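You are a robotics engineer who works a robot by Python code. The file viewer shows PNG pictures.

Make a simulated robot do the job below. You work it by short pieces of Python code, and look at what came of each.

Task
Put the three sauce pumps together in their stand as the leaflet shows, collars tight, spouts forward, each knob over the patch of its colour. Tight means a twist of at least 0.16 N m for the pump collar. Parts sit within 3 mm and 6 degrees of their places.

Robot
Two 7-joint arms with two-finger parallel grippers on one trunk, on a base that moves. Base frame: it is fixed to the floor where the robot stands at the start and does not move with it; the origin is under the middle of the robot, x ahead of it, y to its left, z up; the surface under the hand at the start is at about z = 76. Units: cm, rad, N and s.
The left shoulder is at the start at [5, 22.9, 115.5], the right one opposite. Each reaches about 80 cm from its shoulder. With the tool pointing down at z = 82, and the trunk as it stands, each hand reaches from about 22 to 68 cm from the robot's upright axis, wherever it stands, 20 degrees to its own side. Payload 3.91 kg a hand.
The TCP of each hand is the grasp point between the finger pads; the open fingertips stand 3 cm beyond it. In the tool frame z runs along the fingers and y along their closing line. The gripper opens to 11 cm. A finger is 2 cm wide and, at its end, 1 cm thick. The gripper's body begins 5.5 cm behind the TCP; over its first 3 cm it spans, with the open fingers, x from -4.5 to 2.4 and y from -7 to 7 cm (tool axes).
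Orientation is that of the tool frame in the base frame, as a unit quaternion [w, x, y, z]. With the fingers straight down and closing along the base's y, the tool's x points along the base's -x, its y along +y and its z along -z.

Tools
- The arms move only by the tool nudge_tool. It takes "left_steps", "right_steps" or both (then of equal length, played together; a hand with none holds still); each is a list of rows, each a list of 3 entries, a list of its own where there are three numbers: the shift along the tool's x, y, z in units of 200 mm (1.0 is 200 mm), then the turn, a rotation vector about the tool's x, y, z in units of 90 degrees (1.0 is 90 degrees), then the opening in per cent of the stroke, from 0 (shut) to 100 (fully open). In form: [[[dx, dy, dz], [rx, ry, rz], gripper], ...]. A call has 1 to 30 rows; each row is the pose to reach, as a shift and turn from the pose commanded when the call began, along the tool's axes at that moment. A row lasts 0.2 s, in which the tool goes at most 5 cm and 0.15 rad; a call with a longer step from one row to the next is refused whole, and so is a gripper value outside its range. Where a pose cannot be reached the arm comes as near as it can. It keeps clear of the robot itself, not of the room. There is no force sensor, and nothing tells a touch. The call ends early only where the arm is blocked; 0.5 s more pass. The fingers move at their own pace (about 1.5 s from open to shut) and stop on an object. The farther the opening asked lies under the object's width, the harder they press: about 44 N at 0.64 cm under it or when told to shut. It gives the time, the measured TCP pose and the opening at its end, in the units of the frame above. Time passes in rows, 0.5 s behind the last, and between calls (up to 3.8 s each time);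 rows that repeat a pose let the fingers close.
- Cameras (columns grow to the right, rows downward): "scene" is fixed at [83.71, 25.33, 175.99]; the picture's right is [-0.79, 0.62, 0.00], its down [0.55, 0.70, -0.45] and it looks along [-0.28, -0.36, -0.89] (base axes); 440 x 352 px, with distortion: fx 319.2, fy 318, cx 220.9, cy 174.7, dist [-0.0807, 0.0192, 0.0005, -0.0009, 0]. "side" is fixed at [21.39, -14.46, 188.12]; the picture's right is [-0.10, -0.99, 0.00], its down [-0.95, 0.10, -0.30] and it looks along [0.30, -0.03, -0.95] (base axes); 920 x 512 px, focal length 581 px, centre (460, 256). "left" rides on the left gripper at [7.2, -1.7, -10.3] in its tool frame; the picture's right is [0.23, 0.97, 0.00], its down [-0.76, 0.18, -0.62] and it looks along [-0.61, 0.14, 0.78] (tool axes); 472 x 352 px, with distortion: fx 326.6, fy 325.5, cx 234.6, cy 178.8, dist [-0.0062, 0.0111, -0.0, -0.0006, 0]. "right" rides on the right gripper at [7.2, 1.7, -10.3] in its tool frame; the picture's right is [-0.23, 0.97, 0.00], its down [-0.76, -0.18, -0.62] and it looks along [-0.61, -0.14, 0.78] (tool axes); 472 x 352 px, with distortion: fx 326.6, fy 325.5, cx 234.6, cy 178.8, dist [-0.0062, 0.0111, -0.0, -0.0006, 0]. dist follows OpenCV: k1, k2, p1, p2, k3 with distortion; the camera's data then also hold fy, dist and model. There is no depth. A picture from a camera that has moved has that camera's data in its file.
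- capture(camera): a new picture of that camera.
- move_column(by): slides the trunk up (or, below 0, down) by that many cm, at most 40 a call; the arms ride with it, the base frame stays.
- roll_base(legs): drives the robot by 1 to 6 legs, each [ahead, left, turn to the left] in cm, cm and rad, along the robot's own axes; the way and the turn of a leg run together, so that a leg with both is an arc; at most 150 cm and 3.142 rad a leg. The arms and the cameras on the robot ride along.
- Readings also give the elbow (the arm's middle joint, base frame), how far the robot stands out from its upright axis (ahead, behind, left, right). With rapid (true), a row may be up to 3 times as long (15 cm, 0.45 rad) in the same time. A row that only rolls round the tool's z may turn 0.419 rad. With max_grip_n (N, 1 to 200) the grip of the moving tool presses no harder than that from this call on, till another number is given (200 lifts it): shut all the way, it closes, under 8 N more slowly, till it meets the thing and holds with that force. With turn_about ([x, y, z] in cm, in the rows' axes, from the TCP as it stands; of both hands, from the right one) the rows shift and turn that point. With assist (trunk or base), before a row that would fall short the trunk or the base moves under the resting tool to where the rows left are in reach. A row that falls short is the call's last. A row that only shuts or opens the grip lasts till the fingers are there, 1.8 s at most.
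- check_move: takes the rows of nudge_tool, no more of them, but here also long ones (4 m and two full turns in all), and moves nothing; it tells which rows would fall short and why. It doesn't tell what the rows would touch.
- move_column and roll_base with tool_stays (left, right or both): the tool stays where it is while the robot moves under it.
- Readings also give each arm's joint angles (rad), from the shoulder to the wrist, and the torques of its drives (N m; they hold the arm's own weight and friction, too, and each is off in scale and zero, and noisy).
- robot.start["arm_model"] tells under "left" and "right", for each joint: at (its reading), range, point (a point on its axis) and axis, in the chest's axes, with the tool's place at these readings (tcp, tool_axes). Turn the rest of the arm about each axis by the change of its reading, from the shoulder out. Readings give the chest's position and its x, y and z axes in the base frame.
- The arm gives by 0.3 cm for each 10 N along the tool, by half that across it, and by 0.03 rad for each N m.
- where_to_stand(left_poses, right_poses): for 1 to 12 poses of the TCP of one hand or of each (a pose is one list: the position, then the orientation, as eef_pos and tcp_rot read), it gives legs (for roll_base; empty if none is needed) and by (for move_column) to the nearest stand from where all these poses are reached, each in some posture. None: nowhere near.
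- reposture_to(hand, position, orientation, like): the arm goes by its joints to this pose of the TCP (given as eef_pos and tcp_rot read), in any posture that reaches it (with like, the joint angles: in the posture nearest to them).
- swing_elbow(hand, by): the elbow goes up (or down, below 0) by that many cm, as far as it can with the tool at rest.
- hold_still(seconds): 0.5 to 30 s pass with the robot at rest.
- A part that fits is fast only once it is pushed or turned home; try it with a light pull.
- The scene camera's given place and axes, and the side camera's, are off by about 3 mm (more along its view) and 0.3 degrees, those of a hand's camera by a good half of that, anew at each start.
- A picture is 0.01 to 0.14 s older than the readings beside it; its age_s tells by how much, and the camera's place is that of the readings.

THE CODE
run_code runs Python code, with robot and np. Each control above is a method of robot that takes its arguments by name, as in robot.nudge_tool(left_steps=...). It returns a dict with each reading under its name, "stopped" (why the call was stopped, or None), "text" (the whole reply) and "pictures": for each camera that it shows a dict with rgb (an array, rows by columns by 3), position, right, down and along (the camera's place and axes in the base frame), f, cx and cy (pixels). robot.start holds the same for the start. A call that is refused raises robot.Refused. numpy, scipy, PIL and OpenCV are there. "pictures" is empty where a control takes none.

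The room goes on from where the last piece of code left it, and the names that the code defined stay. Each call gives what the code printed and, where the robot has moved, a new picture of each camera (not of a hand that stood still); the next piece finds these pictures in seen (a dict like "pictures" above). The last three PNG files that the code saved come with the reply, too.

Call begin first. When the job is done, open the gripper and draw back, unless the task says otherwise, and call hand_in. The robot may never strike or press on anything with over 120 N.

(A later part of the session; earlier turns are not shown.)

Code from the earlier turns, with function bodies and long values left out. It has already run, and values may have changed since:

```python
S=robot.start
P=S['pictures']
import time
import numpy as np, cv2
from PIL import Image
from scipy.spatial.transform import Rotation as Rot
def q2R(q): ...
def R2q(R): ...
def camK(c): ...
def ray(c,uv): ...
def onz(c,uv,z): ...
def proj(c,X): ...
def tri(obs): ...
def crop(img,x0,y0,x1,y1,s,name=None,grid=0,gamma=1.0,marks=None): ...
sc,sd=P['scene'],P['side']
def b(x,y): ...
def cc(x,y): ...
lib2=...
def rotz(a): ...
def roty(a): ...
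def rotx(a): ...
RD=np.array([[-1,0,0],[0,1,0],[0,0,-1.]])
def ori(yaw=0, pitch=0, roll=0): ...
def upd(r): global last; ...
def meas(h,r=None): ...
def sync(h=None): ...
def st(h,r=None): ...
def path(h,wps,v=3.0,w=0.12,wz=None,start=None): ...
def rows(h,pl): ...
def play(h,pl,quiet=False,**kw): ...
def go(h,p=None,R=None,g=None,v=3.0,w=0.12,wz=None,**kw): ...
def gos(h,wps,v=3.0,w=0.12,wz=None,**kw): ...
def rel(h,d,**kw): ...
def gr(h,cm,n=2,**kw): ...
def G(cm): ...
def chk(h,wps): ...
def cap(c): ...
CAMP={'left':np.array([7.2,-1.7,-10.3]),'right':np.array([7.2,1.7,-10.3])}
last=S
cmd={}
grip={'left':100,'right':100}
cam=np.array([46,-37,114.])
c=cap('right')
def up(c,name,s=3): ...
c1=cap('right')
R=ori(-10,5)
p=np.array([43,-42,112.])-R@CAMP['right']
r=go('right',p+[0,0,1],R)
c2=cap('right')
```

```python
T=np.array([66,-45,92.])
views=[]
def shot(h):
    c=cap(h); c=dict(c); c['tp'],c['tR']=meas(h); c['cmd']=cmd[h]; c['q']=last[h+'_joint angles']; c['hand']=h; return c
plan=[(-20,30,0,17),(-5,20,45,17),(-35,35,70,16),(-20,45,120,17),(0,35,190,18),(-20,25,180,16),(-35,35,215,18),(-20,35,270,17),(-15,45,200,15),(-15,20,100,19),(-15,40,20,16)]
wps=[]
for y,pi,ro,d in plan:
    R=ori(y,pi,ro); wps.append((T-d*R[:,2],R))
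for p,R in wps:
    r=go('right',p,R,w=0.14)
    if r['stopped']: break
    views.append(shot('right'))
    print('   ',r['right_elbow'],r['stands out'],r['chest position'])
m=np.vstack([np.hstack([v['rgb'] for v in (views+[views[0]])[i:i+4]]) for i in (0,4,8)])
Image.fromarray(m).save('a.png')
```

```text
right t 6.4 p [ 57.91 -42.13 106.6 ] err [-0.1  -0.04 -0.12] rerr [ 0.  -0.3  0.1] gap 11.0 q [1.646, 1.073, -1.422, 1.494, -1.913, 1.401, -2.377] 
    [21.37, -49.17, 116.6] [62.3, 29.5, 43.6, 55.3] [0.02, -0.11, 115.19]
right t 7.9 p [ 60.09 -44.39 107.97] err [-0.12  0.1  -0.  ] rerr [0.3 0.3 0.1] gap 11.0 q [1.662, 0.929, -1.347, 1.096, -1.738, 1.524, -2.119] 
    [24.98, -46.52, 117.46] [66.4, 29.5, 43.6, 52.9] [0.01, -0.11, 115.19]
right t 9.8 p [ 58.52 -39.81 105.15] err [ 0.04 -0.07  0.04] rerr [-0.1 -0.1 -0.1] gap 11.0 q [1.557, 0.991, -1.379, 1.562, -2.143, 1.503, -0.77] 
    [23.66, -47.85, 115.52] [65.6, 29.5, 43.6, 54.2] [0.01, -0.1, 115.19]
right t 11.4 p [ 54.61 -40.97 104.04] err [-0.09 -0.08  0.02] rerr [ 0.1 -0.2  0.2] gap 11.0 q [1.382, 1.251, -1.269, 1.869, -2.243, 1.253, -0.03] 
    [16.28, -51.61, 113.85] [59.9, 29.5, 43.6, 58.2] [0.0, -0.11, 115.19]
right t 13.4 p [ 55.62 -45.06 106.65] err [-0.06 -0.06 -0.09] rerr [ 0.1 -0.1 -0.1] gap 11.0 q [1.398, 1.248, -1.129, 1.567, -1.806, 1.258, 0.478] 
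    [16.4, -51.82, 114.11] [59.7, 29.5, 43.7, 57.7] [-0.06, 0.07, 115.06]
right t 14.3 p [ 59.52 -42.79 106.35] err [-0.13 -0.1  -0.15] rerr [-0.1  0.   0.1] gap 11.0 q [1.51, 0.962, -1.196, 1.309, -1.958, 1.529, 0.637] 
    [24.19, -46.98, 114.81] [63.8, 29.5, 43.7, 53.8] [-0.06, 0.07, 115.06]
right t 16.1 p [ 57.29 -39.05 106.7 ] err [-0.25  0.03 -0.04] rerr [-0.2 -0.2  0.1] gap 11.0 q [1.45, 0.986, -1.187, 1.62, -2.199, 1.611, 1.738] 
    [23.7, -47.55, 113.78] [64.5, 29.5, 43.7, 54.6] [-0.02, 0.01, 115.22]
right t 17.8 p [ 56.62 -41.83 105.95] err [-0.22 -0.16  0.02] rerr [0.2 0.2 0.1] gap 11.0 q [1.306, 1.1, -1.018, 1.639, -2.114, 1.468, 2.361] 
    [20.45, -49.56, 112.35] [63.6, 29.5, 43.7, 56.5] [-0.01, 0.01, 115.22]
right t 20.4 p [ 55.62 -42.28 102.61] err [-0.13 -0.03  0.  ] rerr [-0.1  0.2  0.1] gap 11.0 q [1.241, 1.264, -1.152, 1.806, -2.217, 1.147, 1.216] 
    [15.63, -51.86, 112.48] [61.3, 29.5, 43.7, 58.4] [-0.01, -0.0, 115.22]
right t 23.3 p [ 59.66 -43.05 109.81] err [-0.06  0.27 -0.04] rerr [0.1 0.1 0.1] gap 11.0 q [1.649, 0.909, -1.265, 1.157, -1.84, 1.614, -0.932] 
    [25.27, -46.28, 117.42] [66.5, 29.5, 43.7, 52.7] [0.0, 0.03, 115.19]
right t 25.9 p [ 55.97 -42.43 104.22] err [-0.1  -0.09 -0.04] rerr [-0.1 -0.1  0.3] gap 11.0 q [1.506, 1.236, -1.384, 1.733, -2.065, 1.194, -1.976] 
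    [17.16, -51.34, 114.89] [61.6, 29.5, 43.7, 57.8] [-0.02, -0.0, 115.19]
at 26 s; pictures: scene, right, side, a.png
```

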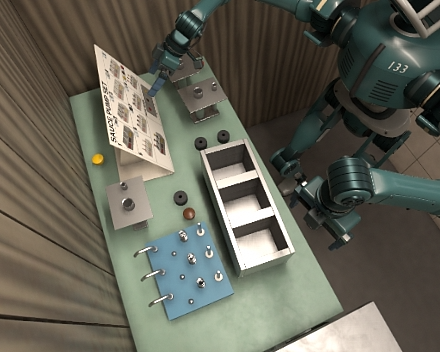

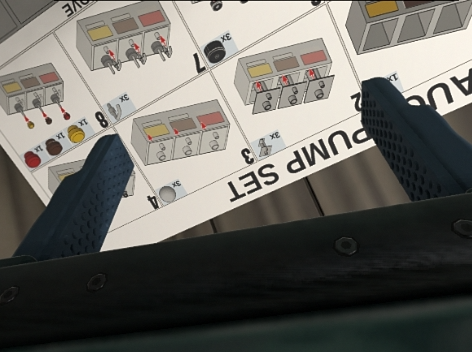

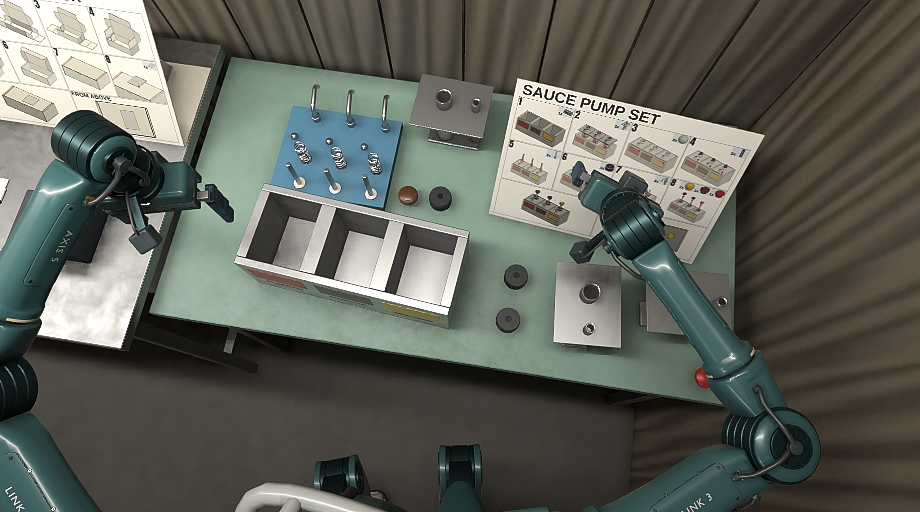

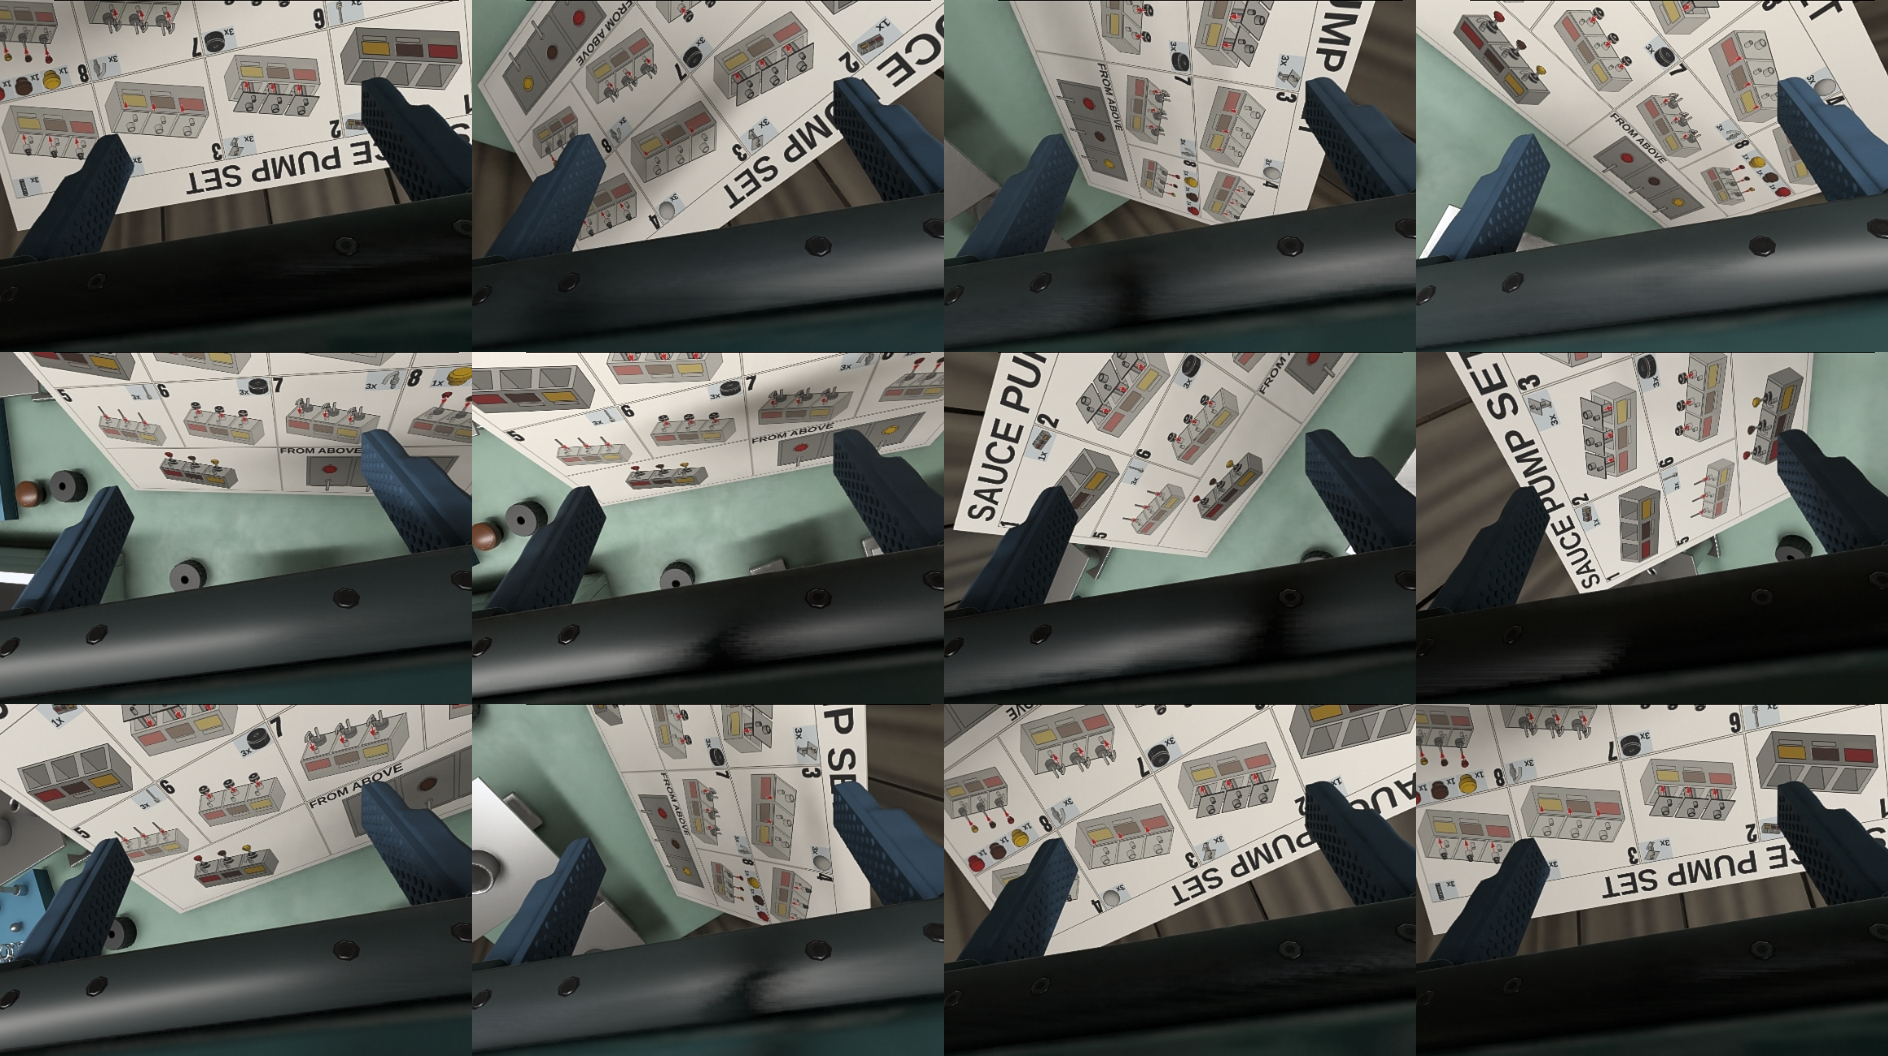

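```python
from scipy.optimize import least_squares
O=np.array([78.893,-30.201,102.481]); ex=np.array([63.915,-69.389,102.408])-O; ex/=np.linalg.norm(ex)
ey=np.array([64.943,-25.104,76.469])-O; ey-=ex*(ex@ey); ey/=np.linalg.norm(ey); en=np.cross(ex,ey)
SC=14
gx,gy=np.meshgrid(np.arange(-1*SC,43*SC)/SC,np.arange(-1*SC,31*SC)/SC)
GP=O+gx[...,None]*ex+gy[...,None]*ey
def gmask(h):
    m=np.zeros((352,472),np.uint8)
    if h=='right': poly=[(0,3),(471,3),(471,130),(430,95),(385,68),(355,75),(355,120),(395,200),(115,240),(140,165),(125,125),(95,130),(55,180),(0,245)]
    else: poly=[(0,3),(471,3),(471,245),(425,185),(378,125),(340,125),(338,170),(370,243),(75,200),(118,115),(118,68),(80,68),(0,130)]
    cv2.fillPoly(m,[np.array(poly)],255); return m
def rect(c,mask=None):
    uv=proj(c,GP.reshape(-1,3)).reshape(GP.shape[0],GP.shape[1],2).astype(np.float32)
    g=cv2.cvtColor(c['rgb'],cv2.COLOR_RGB2GRAY)
    im=cv2.remap(g,uv[...,0],uv[...,1],cv2.INTER_CUBIC)
    mk=cv2.remap(mask if mask is not None else np.full(g.shape,255,np.uint8),uv[...,0],uv[...,1],cv2.INTER_NEAREST)
    dep=(GP-c['position'])@c['along']; mk[dep<3]=0
    mk[(gx<0.5)|(gx>41.3)|(gy<0.5)|(gy>29.3)]=0
    return im,mk
ref,refm=rect(P['side'])
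pts=cv2.goodFeaturesToTrack(cv2.GaussianBlur(ref,(0,0),2),200,0.02,18,mask=cv2.erode(refm,np.ones((25,25))),blockSize=15)[:,0].astype(int)
def match(A,B,Bm,x,y,hw=18,sr=14):
    if y-hw-sr<0 or x-hw-sr<0 or y+hw+sr+1>A.shape[0] or x+hw+sr+1>A.shape[1]: return None
    t=A[y-hw:y+hw+1,x-hw:x+hw+1]; s=B[y-hw-sr:y+hw+sr+1,x-hw-sr:x+hw+sr+1]
    r=cv2.matchTemplate(s,t,cv2.TM_CCOEFF_NORMED); j,i=np.unravel_index(r.argmax(),r.shape)
    if r.max()<0.75 or min(i,j)==0 or max(i,j)==2*sr: return None
    if Bm[y+j-sr-hw:y+j-sr+hw+1,x+i-sr-hw:x+i-sr+hw+1].min()==0: return None
    f=lambda a,b,c:0.5*(a-c)/(a-2*b+c)
    return np.array([x+i-sr+f(r[j,i-1],r[j,i],r[j,i+1]),y+j-sr+f(r[j-1,i],r[j,i],r[j+1,i])])
def leafpose(c,h):
    im,mk=rect(c,gmask(h)); im=cv2.GaussianBlur(im,(0,0),1.2)
    ob=[]
    for k,(x,y) in enumerate(pts):
        m=match(ref,im,mk,x,y)
        if m is not None: ob.append((k,proj(c,O+(m[0]/SC-1)*ex+(m[1]/SC-1)*ey)))
    return ob
obsR=[leafpose(c,'right') for c in views]
print([len(o) for o in obsR])
def nominal(c):
    K,d,Rc,p=camK(c); return c['tR'].T@(p-c['tp']), Rc@c['tR']
for c in views[:4]: print(*nominal(c))
```

```text
[64, 65, 81, 78, 67, 72, 65, 69, 60, 78, 62]
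[  7.191   1.645 -10.4  ] [[-0.228  0.974 -0.   ]
 [-0.763 -0.179 -0.622]
 [-0.605 -0.142  0.783]]
[  7.276   1.754 -10.236] [[-0.226  0.974 -0.001]
 [-0.761 -0.177 -0.624]
 [-0.608 -0.141  0.781]]
[  7.42    1.587 -10.318] [[-0.228  0.974 -0.   ]
 [-0.762 -0.179 -0.622]
 [-0.606 -0.142  0.783]]
[  7.329   1.74  -10.375] [[-0.228  0.974  0.   ]
 [-0.761 -0.178 -0.624]
 [-0.608 -0.142  0.781]]
at 26 s; pictures: none, as the robot has not moved
```

```python
def bundle(views,obs):
    ids=sorted({k for o in obs for k,_ in o}); ix={k:i for i,k in enumerate(ids)}
    xy0=np.array([[pts[k][0]/SC-1,pts[k][1]/SC-1] for k in ids])
    K,d,_,_=camK(views[0])
    N=[cv2.undistortPoints(np.array([[u] for _,u in o],float),K,d)[:,0] for o in obs]
    I=[np.array([ix[k] for k,_ in o]) for o in obs]
    R0=[camK(c)[2] for c in views]; p0=[c['position'] for c in views]
    n=len(views)
    def f(x):
        xy=xy0+x[6*n:].reshape(-1,2); X=O+xy[:,:1]*ex+xy[:,1:]*ey; r=[]
        for i in range(n):
            R=Rot.from_rotvec(x[6*i:6*i+3]).as_matrix()@R0[i]; Y=(X[I[i]]-p0[i]-x[6*i+3:6*i+6])@R.T
            r.append(((Y[:,:2]/Y[:,2:]-N[i])*326).ravel())
        r.append(x[6*n:]*3)
        return np.concatenate(r)
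    s=least_squares(f,np.zeros(6*n+2*len(ids)),loss='soft_l1',f_scale=0.3,x_scale='jac',max_nfev=25)
    print('rms px',np.median(abs(s.fun)))
    return [(p0[i]+s.x[6*i+3:6*i+6],(Rot.from_rotvec(s.x[6*i:6*i+3]).as_matrix()@R0[i]).T) for i in range(n)]
t0=time.time(); CP=bundle(views,obsR); print(time.time()-t0)
RCN={'right':np.array([[-0.2273,0.9738,0],[-0.7617,-0.1778,-0.6230],[-0.6067,-0.1416,0.7822]]).T,'left':np.array([[0.2273,0.9738,0],[-0.7617,0.1778,-0.6230],[-0.6067,0.1416,0.7822]]).T}
for k in RCN: u,s_,vt=np.linalg.svd(RCN[k]); RCN[k]=u@vt
def handeye(CP,tools,h):
    def f(x):
        Rg=Rot.from_rotvec(x[6:9]).as_matrix(); r=[]
        for (pc,Rc),(pt,Rt) in zip(CP,tools):
            pw=T+(1+x[12])*Rg@(pc-T)+x[9:12]; Rw=Rg@Rc
            Rt2=Rw@(Rot.from_rotvec(x[:3]).as_matrix()@RCN[h]).T
            pt2=pw-Rt2@(CAMP[h]+x[3:6])
            r.append(np.r_[(pt2-pt)/0.07,Rot.from_matrix(Rt2@Rt.T).as_rotvec()/0.003])
        return np.r_[np.concatenate(r),x[:3]/0.005,x[3:6]/0.25]
    s=least_squares(f,np.zeros(13)); r=s.fun[:-6].reshape(-1,6)
    cov=np.linalg.inv(s.jac.T@s.jac)
    print('drot deg',np.degrees(s.x[:3]),'dp',s.x[3:6],'+-',np.sqrt(np.diag(cov))[3:6],'glob',np.degrees(s.x[6:9]),s.x[9:13],'rms pos',r[:,:3].std(0)*0.07,'rot deg',np.degrees(r[:,3:].std(0)*0.003))
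    return s.x,r
def camtool(c,h):
    K,d,Rc,p=camK(c); Rt=Rc.T@RCN[h].T; return p-Rt@CAMP[h],Rt
for nm,tl in [('cmd',[c['cmd'] for c in views]),('meas',[(c['tp'],c['tR']) for c in views]),('cam',[camtool(c,'right') for c in views])]:
    print(nm); x,r=handeye(CP,tl,'right')
print(np.mean([nominal(c)[0] for c in views],0))
```

```text
rms px 0.03089853882214868
10.534327983856201
cmd
drot deg [-0.055 -0.148  0.268] dp [ 0.169 -0.061  0.145] +- [0.068 0.035 0.22 ] glob [ 0.142  0.15  -0.348] [-0.208 -0.324  0.279 -0.01 ] rms pos [0.059 0.077 0.06 ] rot deg [0.137 0.145 0.1  ]
meas
drot deg [-0.    -0.167  0.008] dp [ 0.139 -0.126  0.034] +- [0.068 0.035 0.22 ] glob [ 0.031  0.199 -0.037] [-0.393 -0.301  0.352 -0.011] rms pos [0.053 0.052 0.05 ] rot deg [0.033 0.081 0.054]
cam
drot deg [-0.006 -0.152  0.066] dp [ 0.177 -0.125 -0.073] +- [0.068 0.035 0.22 ] glob [ 0.081  0.2   -0.077] [-0.361 -0.243  0.241 -0.002] rms pos [0.064 0.043 0.057] rot deg [0.037 0.059 0.054]
[  7.235   1.71  -10.36 ]
at 26 s; pictures: none, as the robot has not moved
```

```python
HE={'right':(np.array([0.15,-0.125,0.0]),np.radians([0,-0.16,0.03])),'left':(np.zeros(3),np.zeros(3))}
def mount(h):
    dp,dr=HE[h]; return CAMP[h]+dp, Rot.from_rotvec(dr).as_matrix()@RCN[h]
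def fixcam(c):
    h=c['hand']; c=dict(c)
    if 'raw' not in c: c['raw']={k:c[k] for k in ('position','right','down','along')}
    c.update(c['raw'])
    p1,R1=camtool(c,h); p=(p1+c['tp'])/2; R=Rot.from_matrix([R1,c['tR']]).mean().as_matrix()
    mp,mR=mount(h); Rc=R@mR
    c['position']=p+R@mp; c['right'],c['down'],c['along']=Rc[:,0],Rc[:,1],Rc[:,2]; c['P'],c['R']=p,R
    return c
def toolcam(c):
    c=dict(c); mp,mR=mount(c['hand']); c['position']=mp; c['right'],c['down'],c['along']=mR.T; return c
def shot(h):
    c=cap(h); c=dict(c); c['tp'],c['tR']=meas(h); c['cmd']=cmd[h]; c['q']=last[h+'_joint angles']; c['hand']=h; c['gap']=last[h+'_finger_gap']; return fixcam(c)
views=[fixcam(c) for c in views]
tc=toolcam(views[3])
mk=proj(tc,[[a,b,z] for a in(-1,1) for b in (-5.5,5.5) for z in (3,2,0)]+[[0,0,0],[0,0,3]]); print(mk)
crop(views[3],0,40,472,280,3,'a.png',grid=20,gamma=0.6,marks=mk)
gr('right',2.0,n=2)
c=shot('right'); g=c['gap']/2
mk=proj(tc,[[a,b,z] for a in(-1,1) for b in (-g,g) for z in (3,2,0)]+[[0,0,0],[0,0,3]])
crop(c,120,60,360,260,5,'b.png',grid=20,gamma=0.4,marks=mk)
s=cap('scene'); crop(s,130,10,230,110,8,'c.png',gamma=0.7)
```

```text
[[135.529 164.798]
 [130.614 177.071]
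 [119.157 205.682]
 [359.631 120.6  ]
 [366.55  131.773]
 [382.959 158.279]
 [117.868 131.254]
 [111.586 142.747]
 [ 96.743 169.905]
 [359.874  79.341]
 [367.464  89.072]
 [385.769 112.548]
 [238.041 164.156]
 [237.46  125.955]]
right t 27.4 p [ 55.89 -42.38 104.16] err [-0.18 -0.04 -0.1 ] rerr [-0.1 -0.1  0.3] gap 2.0 q [1.504, 1.236, -1.384, 1.731, -2.065, 1.192, -1.976]
at 27 s; pictures: scene, right, side, a.png, b.png, c.png
```

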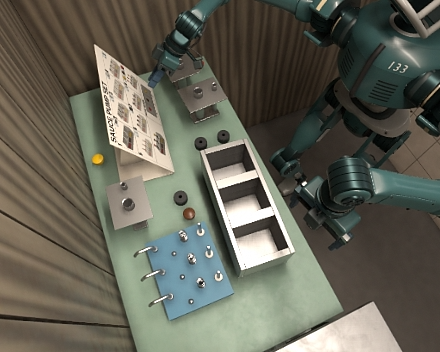

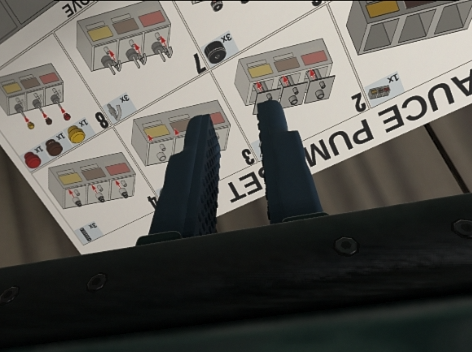

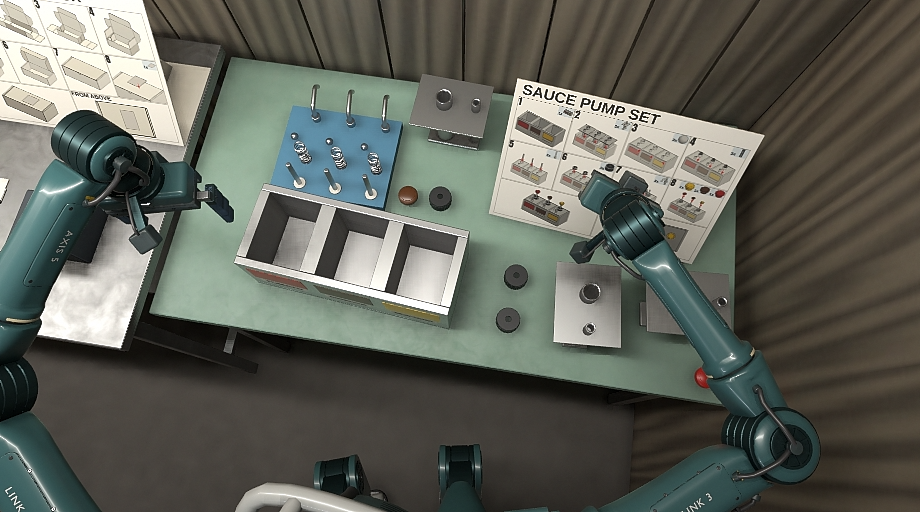

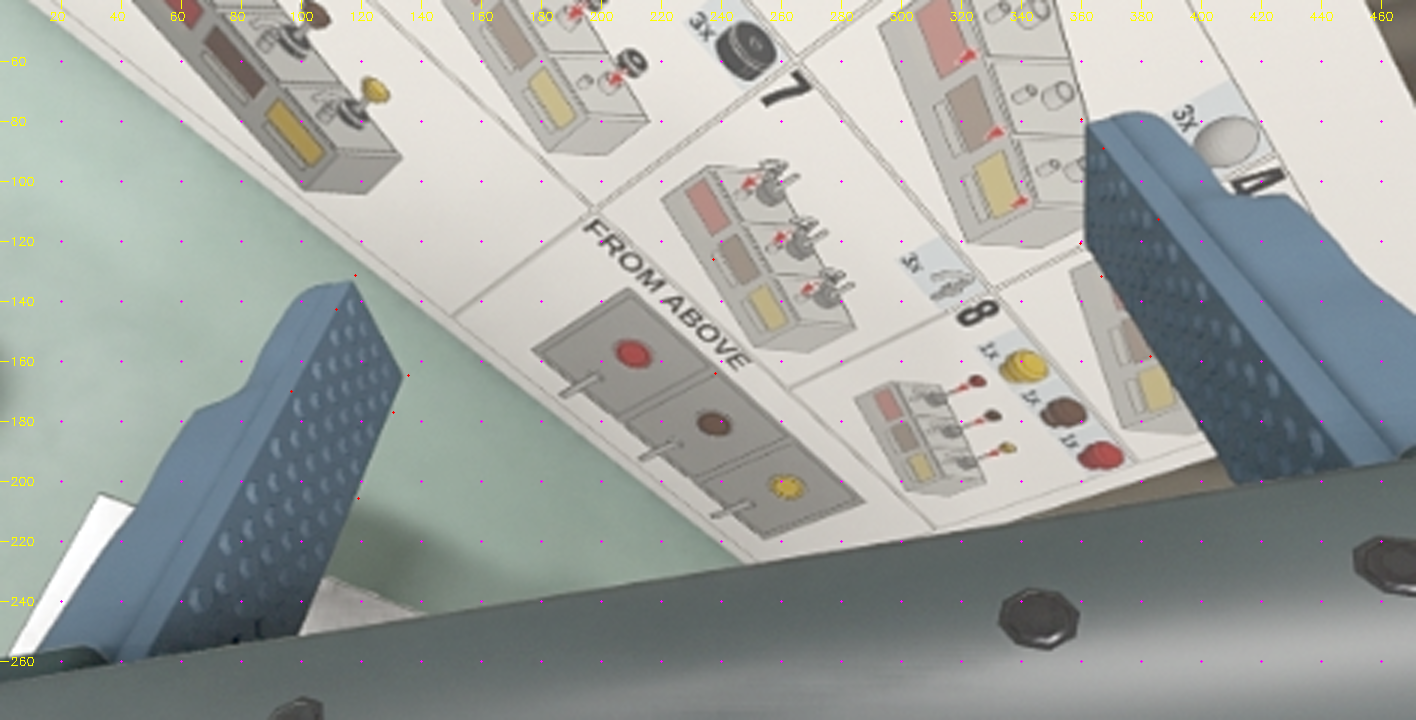

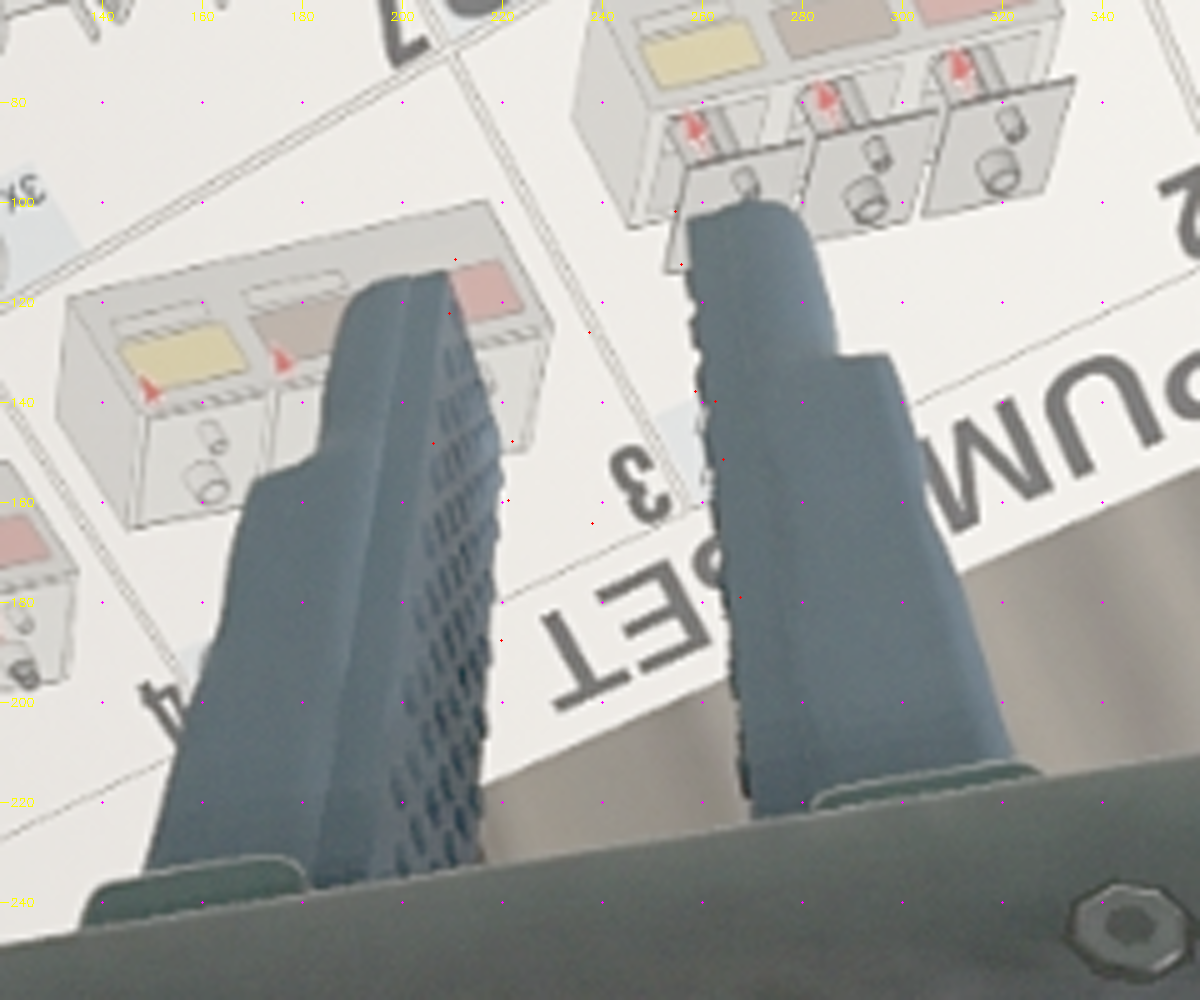

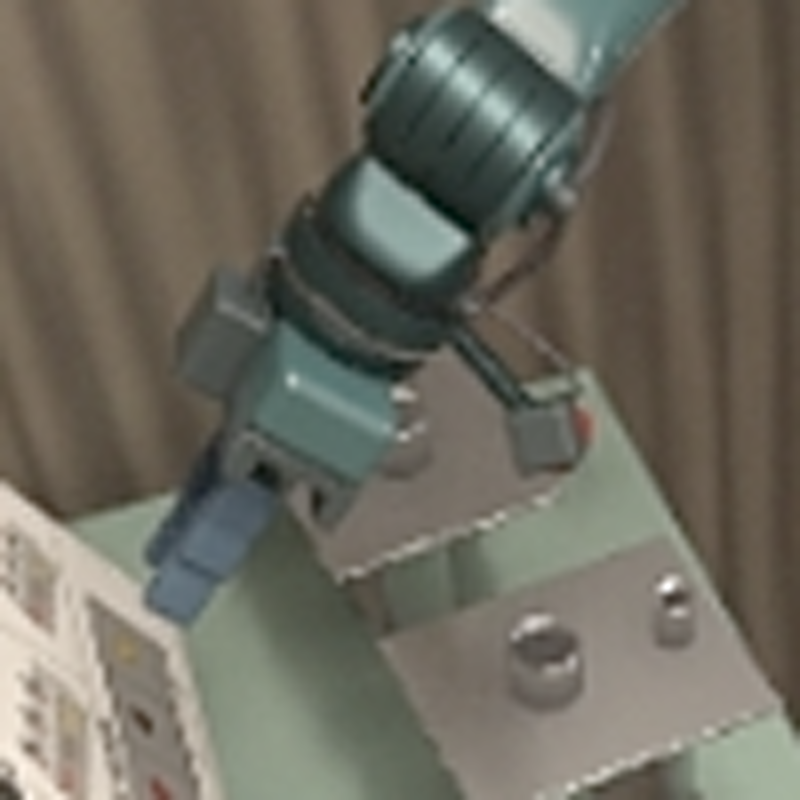

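```python
lib3=r'''
def topview(c,ctr,half=3,n=450,yaw=0,circ=(),gamma=0.8,step=None,txt=None):
    # picture up = heading yaw, picture left = left of it
    ctr=np.array(ctr,float); s=n/(2*half)
    f=rotz(yaw)[:,0]; l=rotz(yaw)[:,1]
    a=(np.arange(n)-(n-1)/2)/s
    X=ctr-a[:,None,None]*f-a[None,:,None]*l
    K,d,Rc,p=camK(c); Y=(X-p)@Rc.T; x=Y[...,0]/Y[...,2]; y=Y[...,1]/Y[...,2]; r2=x*x+y*y
    k=1+d[0]*r2+d[1]*r2*r2
    u=K[0,0]*(x*k+2*d[2]*x*y+d[3]*(r2+2*x*x))+K[0,2]; v=K[1,1]*(y*k+d[2]*(r2+2*y*y)+2*d[3]*x*y)+K[1,2]
    im=cv2.remap(c['rgb'],u.astype(np.float32),v.astype(np.float32),cv2.INTER_CUBIC)
    im=np.ascontiguousarray((255*(im/255.)**gamma).astype(np.uint8))
    m=(n-1)/2
    step=step or (1 if half<=8 else 5)
    for i in range(-int(half/step),int(half/step)+1):
        for j in range(-int(half/step),int(half/step)+1):
            cv2.circle(im,(int(round(m+i*step*s)),int(round(m+j*step*s))),1 if (i or j) else 2,(255,0,255),-1)
    for r in circ:
        for t in np.arange(0,360,10):
            im[int(round(np.clip(m+r*s*np.sin(np.radians(t)),0,n-1))),int(round(np.clip(m+r*s*np.cos(np.radians(t)),0,n-1)))]=(0,255,0)
            cv2.circle(im,(int(round(m+r*s*np.cos(np.radians(t)))),int(round(m+r*s*np.sin(np.radians(t))))),1,(0,255,0),-1)
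    cv2.putText(im,txt or str(np.round(ctr,2)),(3,14),0,0.45,(255,255,0),1)
    return im
def tile(ims,cols,name):
    h=max(i.shape[0] for i in ims); w=max(i.shape[1] for i in ims)
    ims=[np.pad(i,((0,h-i.shape[0]+2),(0,w-i.shape[1]+2),(0,0))) for i in ims]
    while len(ims)%cols: ims.append(np.zeros_like(ims[0]))
    Image.fromarray(np.vstack([np.hstack(ims[i:i+cols]) for i in range(0,len(ims),cols)])).save(name)
def circ3(ctr,r,n=36):
    t=np.arange(n)*2*np.pi/n; return np.array(ctr,float)+r*np.c_[np.cos(t),np.sin(t),0*t]
def zoom(c,X,half=40,s=6,marks=None,gamma=0.8,grid=10):
    u=proj(c,X); return crop(c,u[0]-half,u[1]-half,u[0]+half,u[1]+half,s,grid=grid,gamma=gamma,marks=None if marks is None else proj(c,marks))
'''
open('lib3.py','w').write(lib3); exec(lib3)
LB=np.array([43.2,-39.6,90.9]); LC=np.array([40.5,-54.9,91.0])
gr('right',11)
V=[]
for p,y in [(LB+[-2,0,9],-5),(LB+[0,1,9],-80),(LC+[0,1,9],-80),(LC+[-1,0,9],-150)]:
    r=go('right',p,ori(y)); V.append(shot('right')); print(r['right_elbow'],r['stands out'])
    if r['stopped']: break
tile([crop(v,0,0,472,280,2,grid=20,gamma=0.8) for v in V],2,'a.png')
```

```text
right t 29.0 p [ 55.89 -42.38 104.16] err [-0.18 -0.04 -0.1 ] rerr [-0.1 -0.1  0.3] gap 10.95 q [1.504, 1.236, -1.384, 1.731, -2.065, 1.192, -1.976] 
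right t 31.7 p [ 41.35 -39.59  99.89] err [ 0.15  0.01 -0.01] rerr [-0.1 -0.1  0.1] gap 10.95 q [1.527, 1.326, -1.414, 1.843, -1.553, 1.684, -2.541] 
[14.32, -52.63, 115.34] [59.6, 29.5, 43.7, 58.7]
right t 34.3 p [ 43.31 -38.65 100.02] err [ 0.11 -0.05  0.12] rerr [-0.1 -0.1 -0.2] gap 10.95 q [1.491, 1.255, -1.365, 1.778, -1.567, 1.703, -1.218] 
[16.65, -51.55, 114.99] [59.7, 29.5, 43.7, 58.0]
right t 36.0 p [ 40.61 -53.95  99.97] err [ 0.11 -0.05 -0.03] rerr [0.2 0.  0.1] gap 10.95 q [1.449, 1.447, -1.321, 1.496, -1.593, 1.696, -1.7] 
[10.89, -53.36, 115.41] [59.7, 29.5, 43.7, 59.3]
right t 38.5 p [ 39.42 -54.94  99.94] err [-0.08 -0.04 -0.06] rerr [ 0.1  0.  -0.5] gap 10.95 q [1.395, 1.484, -1.272, 1.51, -1.592, 1.693, -0.496] 
[9.47, -53.81, 115.22] [59.7, 29.5, 43.7, 61.5]
at 38 s; pictures: scene, right, side, a.png
```

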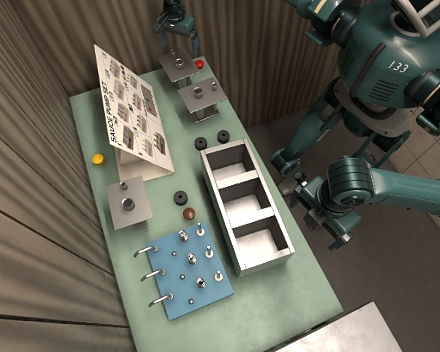

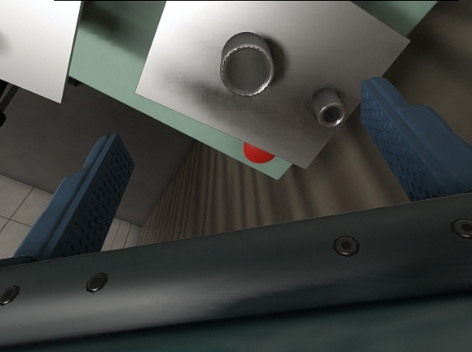

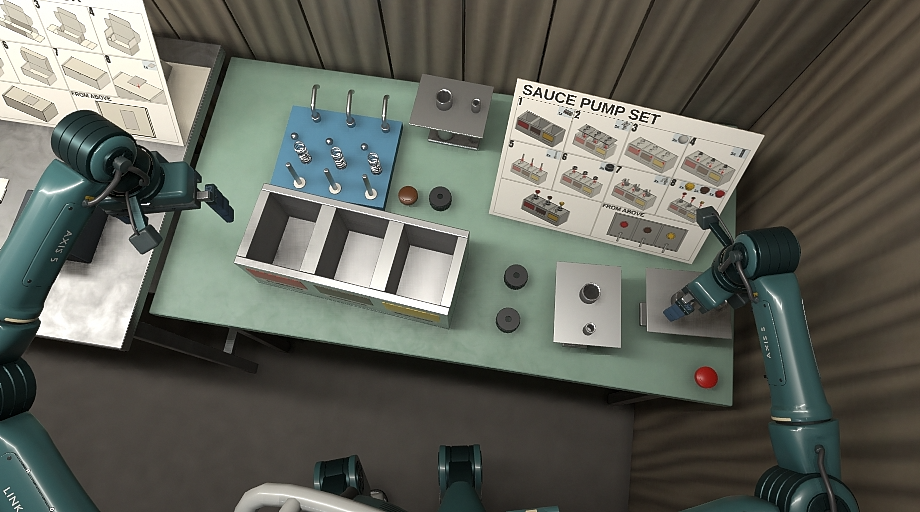

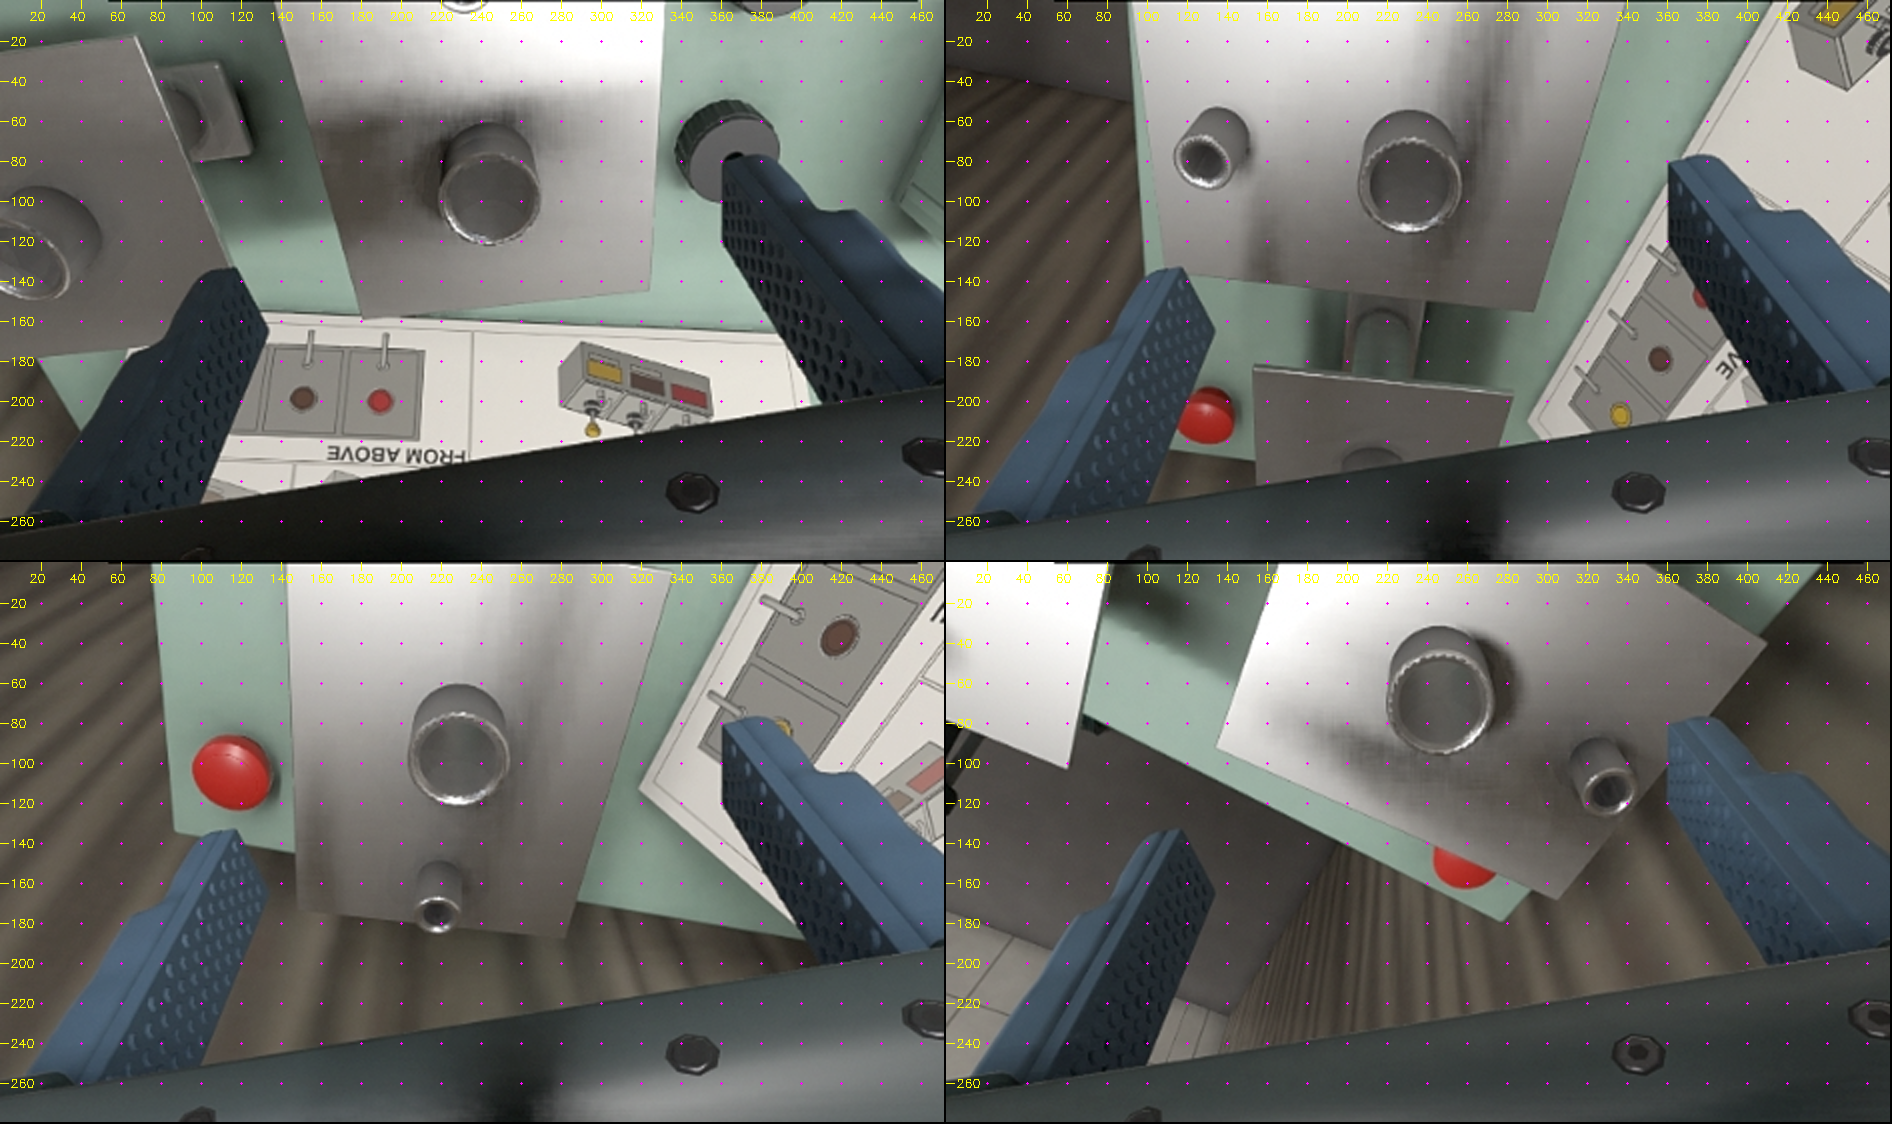

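```python
print('wall',onz(V[3],(192,143),0),onz(V[3],(143,222),0),onz(sd,(633,402),0),onz(sd,(632,440),0))
print('B big',*tri([(V[0],(244,98.5)),(V[1],(231.5,91.5))]))
print('C big',*tri([(V[2],(228.5,97.5)),(V[3],(246.5,69))]))
print('C small',*tri([(V[2],(218,174.5)),(V[3],(329.5,112.5))]))
print('C corner',*tri([(V[2],(147,173)),(V[3],(305,168))]),*tri([(V[2],(282,187)),(V[3],(410,39))]),*tri([(V[1],(152.5,182)),(V[3],(134.5,92)),(V[0],(67,17))]),*tri([(V[1],(283,196.5)),(V[2],(335,4))]))
print('B corner',*tri([(V[0],(180.5,159)),(V[1],(293.5,155))]),*tri([(V[3],(60.5,102.5)),(V[1],(108,136))]))
print('table corner',*tri([(V[2],(86,134)),(V[3],(277,179.5))]))
print('red',*tri([(V[2],(114.5,104.5)),(V[1],(129.5,207)),(sd,(706,377))]))
```

```text
wall [-25.375 -56.103   0.   ] [-76.507 -42.588   0.   ] [ 26.649 -69.708  -0.   ] [ 15.44  -67.246   0.   ]
B big [ 42.883 -39.619  90.695] [0.01 0.01]
C big [ 39.964 -55.374  90.609] [0.02 0.02]
C small [ 38.782 -61.495  90.738] [0. 0.]
C corner [ 32.429 -63.054  88.1  ] [0.02 0.02] [ 44.014 -65.169  88.227] [0.04 0.04] [ 35.413 -48.588  88.373] [0.05 0.04 0.04] [ 46.69  -50.677  88.575] [0.07 0.07]
B corner [ 47.493 -46.447  88.257] [0.02 0.02] [ 33.108 -43.612  88.557] [0.04 0.04]
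table corner [ 21.584 -66.019  75.654] [0.04 0.04]
red [ 27.444 -61.091  78.109] [0.2  0.17 0.13]
at 38 s; pictures: none, as the robot has not moved
```

```python
U=rotz(-14.7)[:,0]; W=rotz(-14.7)[:,1]
V2=[]
for p,y,pi in [([42,-27,101],-110,0),([47,-14,103],-110,0),([50,-8,104],-20,0),([52,2,104],-20,0),([52,2,104],-110,0),([52,-4,104],-200,0)]:
    r=go('right',p,ori(y,pi),v=4,w=0.14); V2.append(shot('right')); print(r['right_elbow'],r['stands out'])
    if r['stopped']: break
tile([crop(v,0,0,472,280,2,grid=20,gamma=0.8) for v in V2],2,'a.png')
```

```text
right t 40.5 p [ 41.99 -27.16 101.01] err [-0.01 -0.16  0.01] rerr [-0.4  0.2  0. ] gap 10.95 q [1.454, 1.047, -1.274, 1.946, -1.555, 1.778, -0.33] 
[22.3, -48.84, 113.87] [59.7, 29.5, 43.7, 55.5]
right t 41.7 p [ 46.89 -13.88 102.93] err [-0.11  0.12 -0.07] rerr [-0.3  0.2 -0. ] gap 10.95 q [1.574, 0.607, -1.372, 1.696, -1.541, 1.775, -0.127] 
[31.65, -38.88, 115.89] [59.6, 29.5, 43.7, 45.5]
right t 44.4 p [ 50.01  -7.85 104.03] err [0.01 0.15 0.03] rerr [0.  0.1 0.1] gap 10.95 q [1.599, 0.387, -1.367, 1.466, -1.566, 1.787, -1.714] 
[34.32, -33.14, 116.47] [59.7, 29.5, 43.7, 39.5]
right t 45.5 p [ 52.19   1.81 104.04] err [ 0.19 -0.19  0.04] rerr [-0.1  0.1 -0. ] gap 10.95 q [1.63, 0.058, -1.396, 1.108, -1.593, 1.759, -1.737] 
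[35.73, -22.85, 117.37] [59.7, 29.5, 43.7, 29.5]
right t 48.2 p [ 52.03   1.92 103.95] err [ 0.03 -0.08 -0.05] rerr [ 0.2  0.1 -0.2] gap 10.95 q [1.628, 0.065, -1.395, 1.127, -1.593, 1.756, -0.154] 
[36.05, -23.05, 117.48] [59.7, 29.5, 43.7, 29.6]
right t 51.1 p [ 52.03  -4.06 103.96] err [ 0.03 -0.06 -0.04] rerr [-0.1 -0.1 -0.1] gap 10.95 q [1.613, 0.246, -1.384, 1.292, -1.587, 1.772, 1.4] 
[35.46, -28.64, 117.04] [60.9, 29.5, 43.7, 35.2]
at 51 s; pictures: scene, right, side, a.png
```

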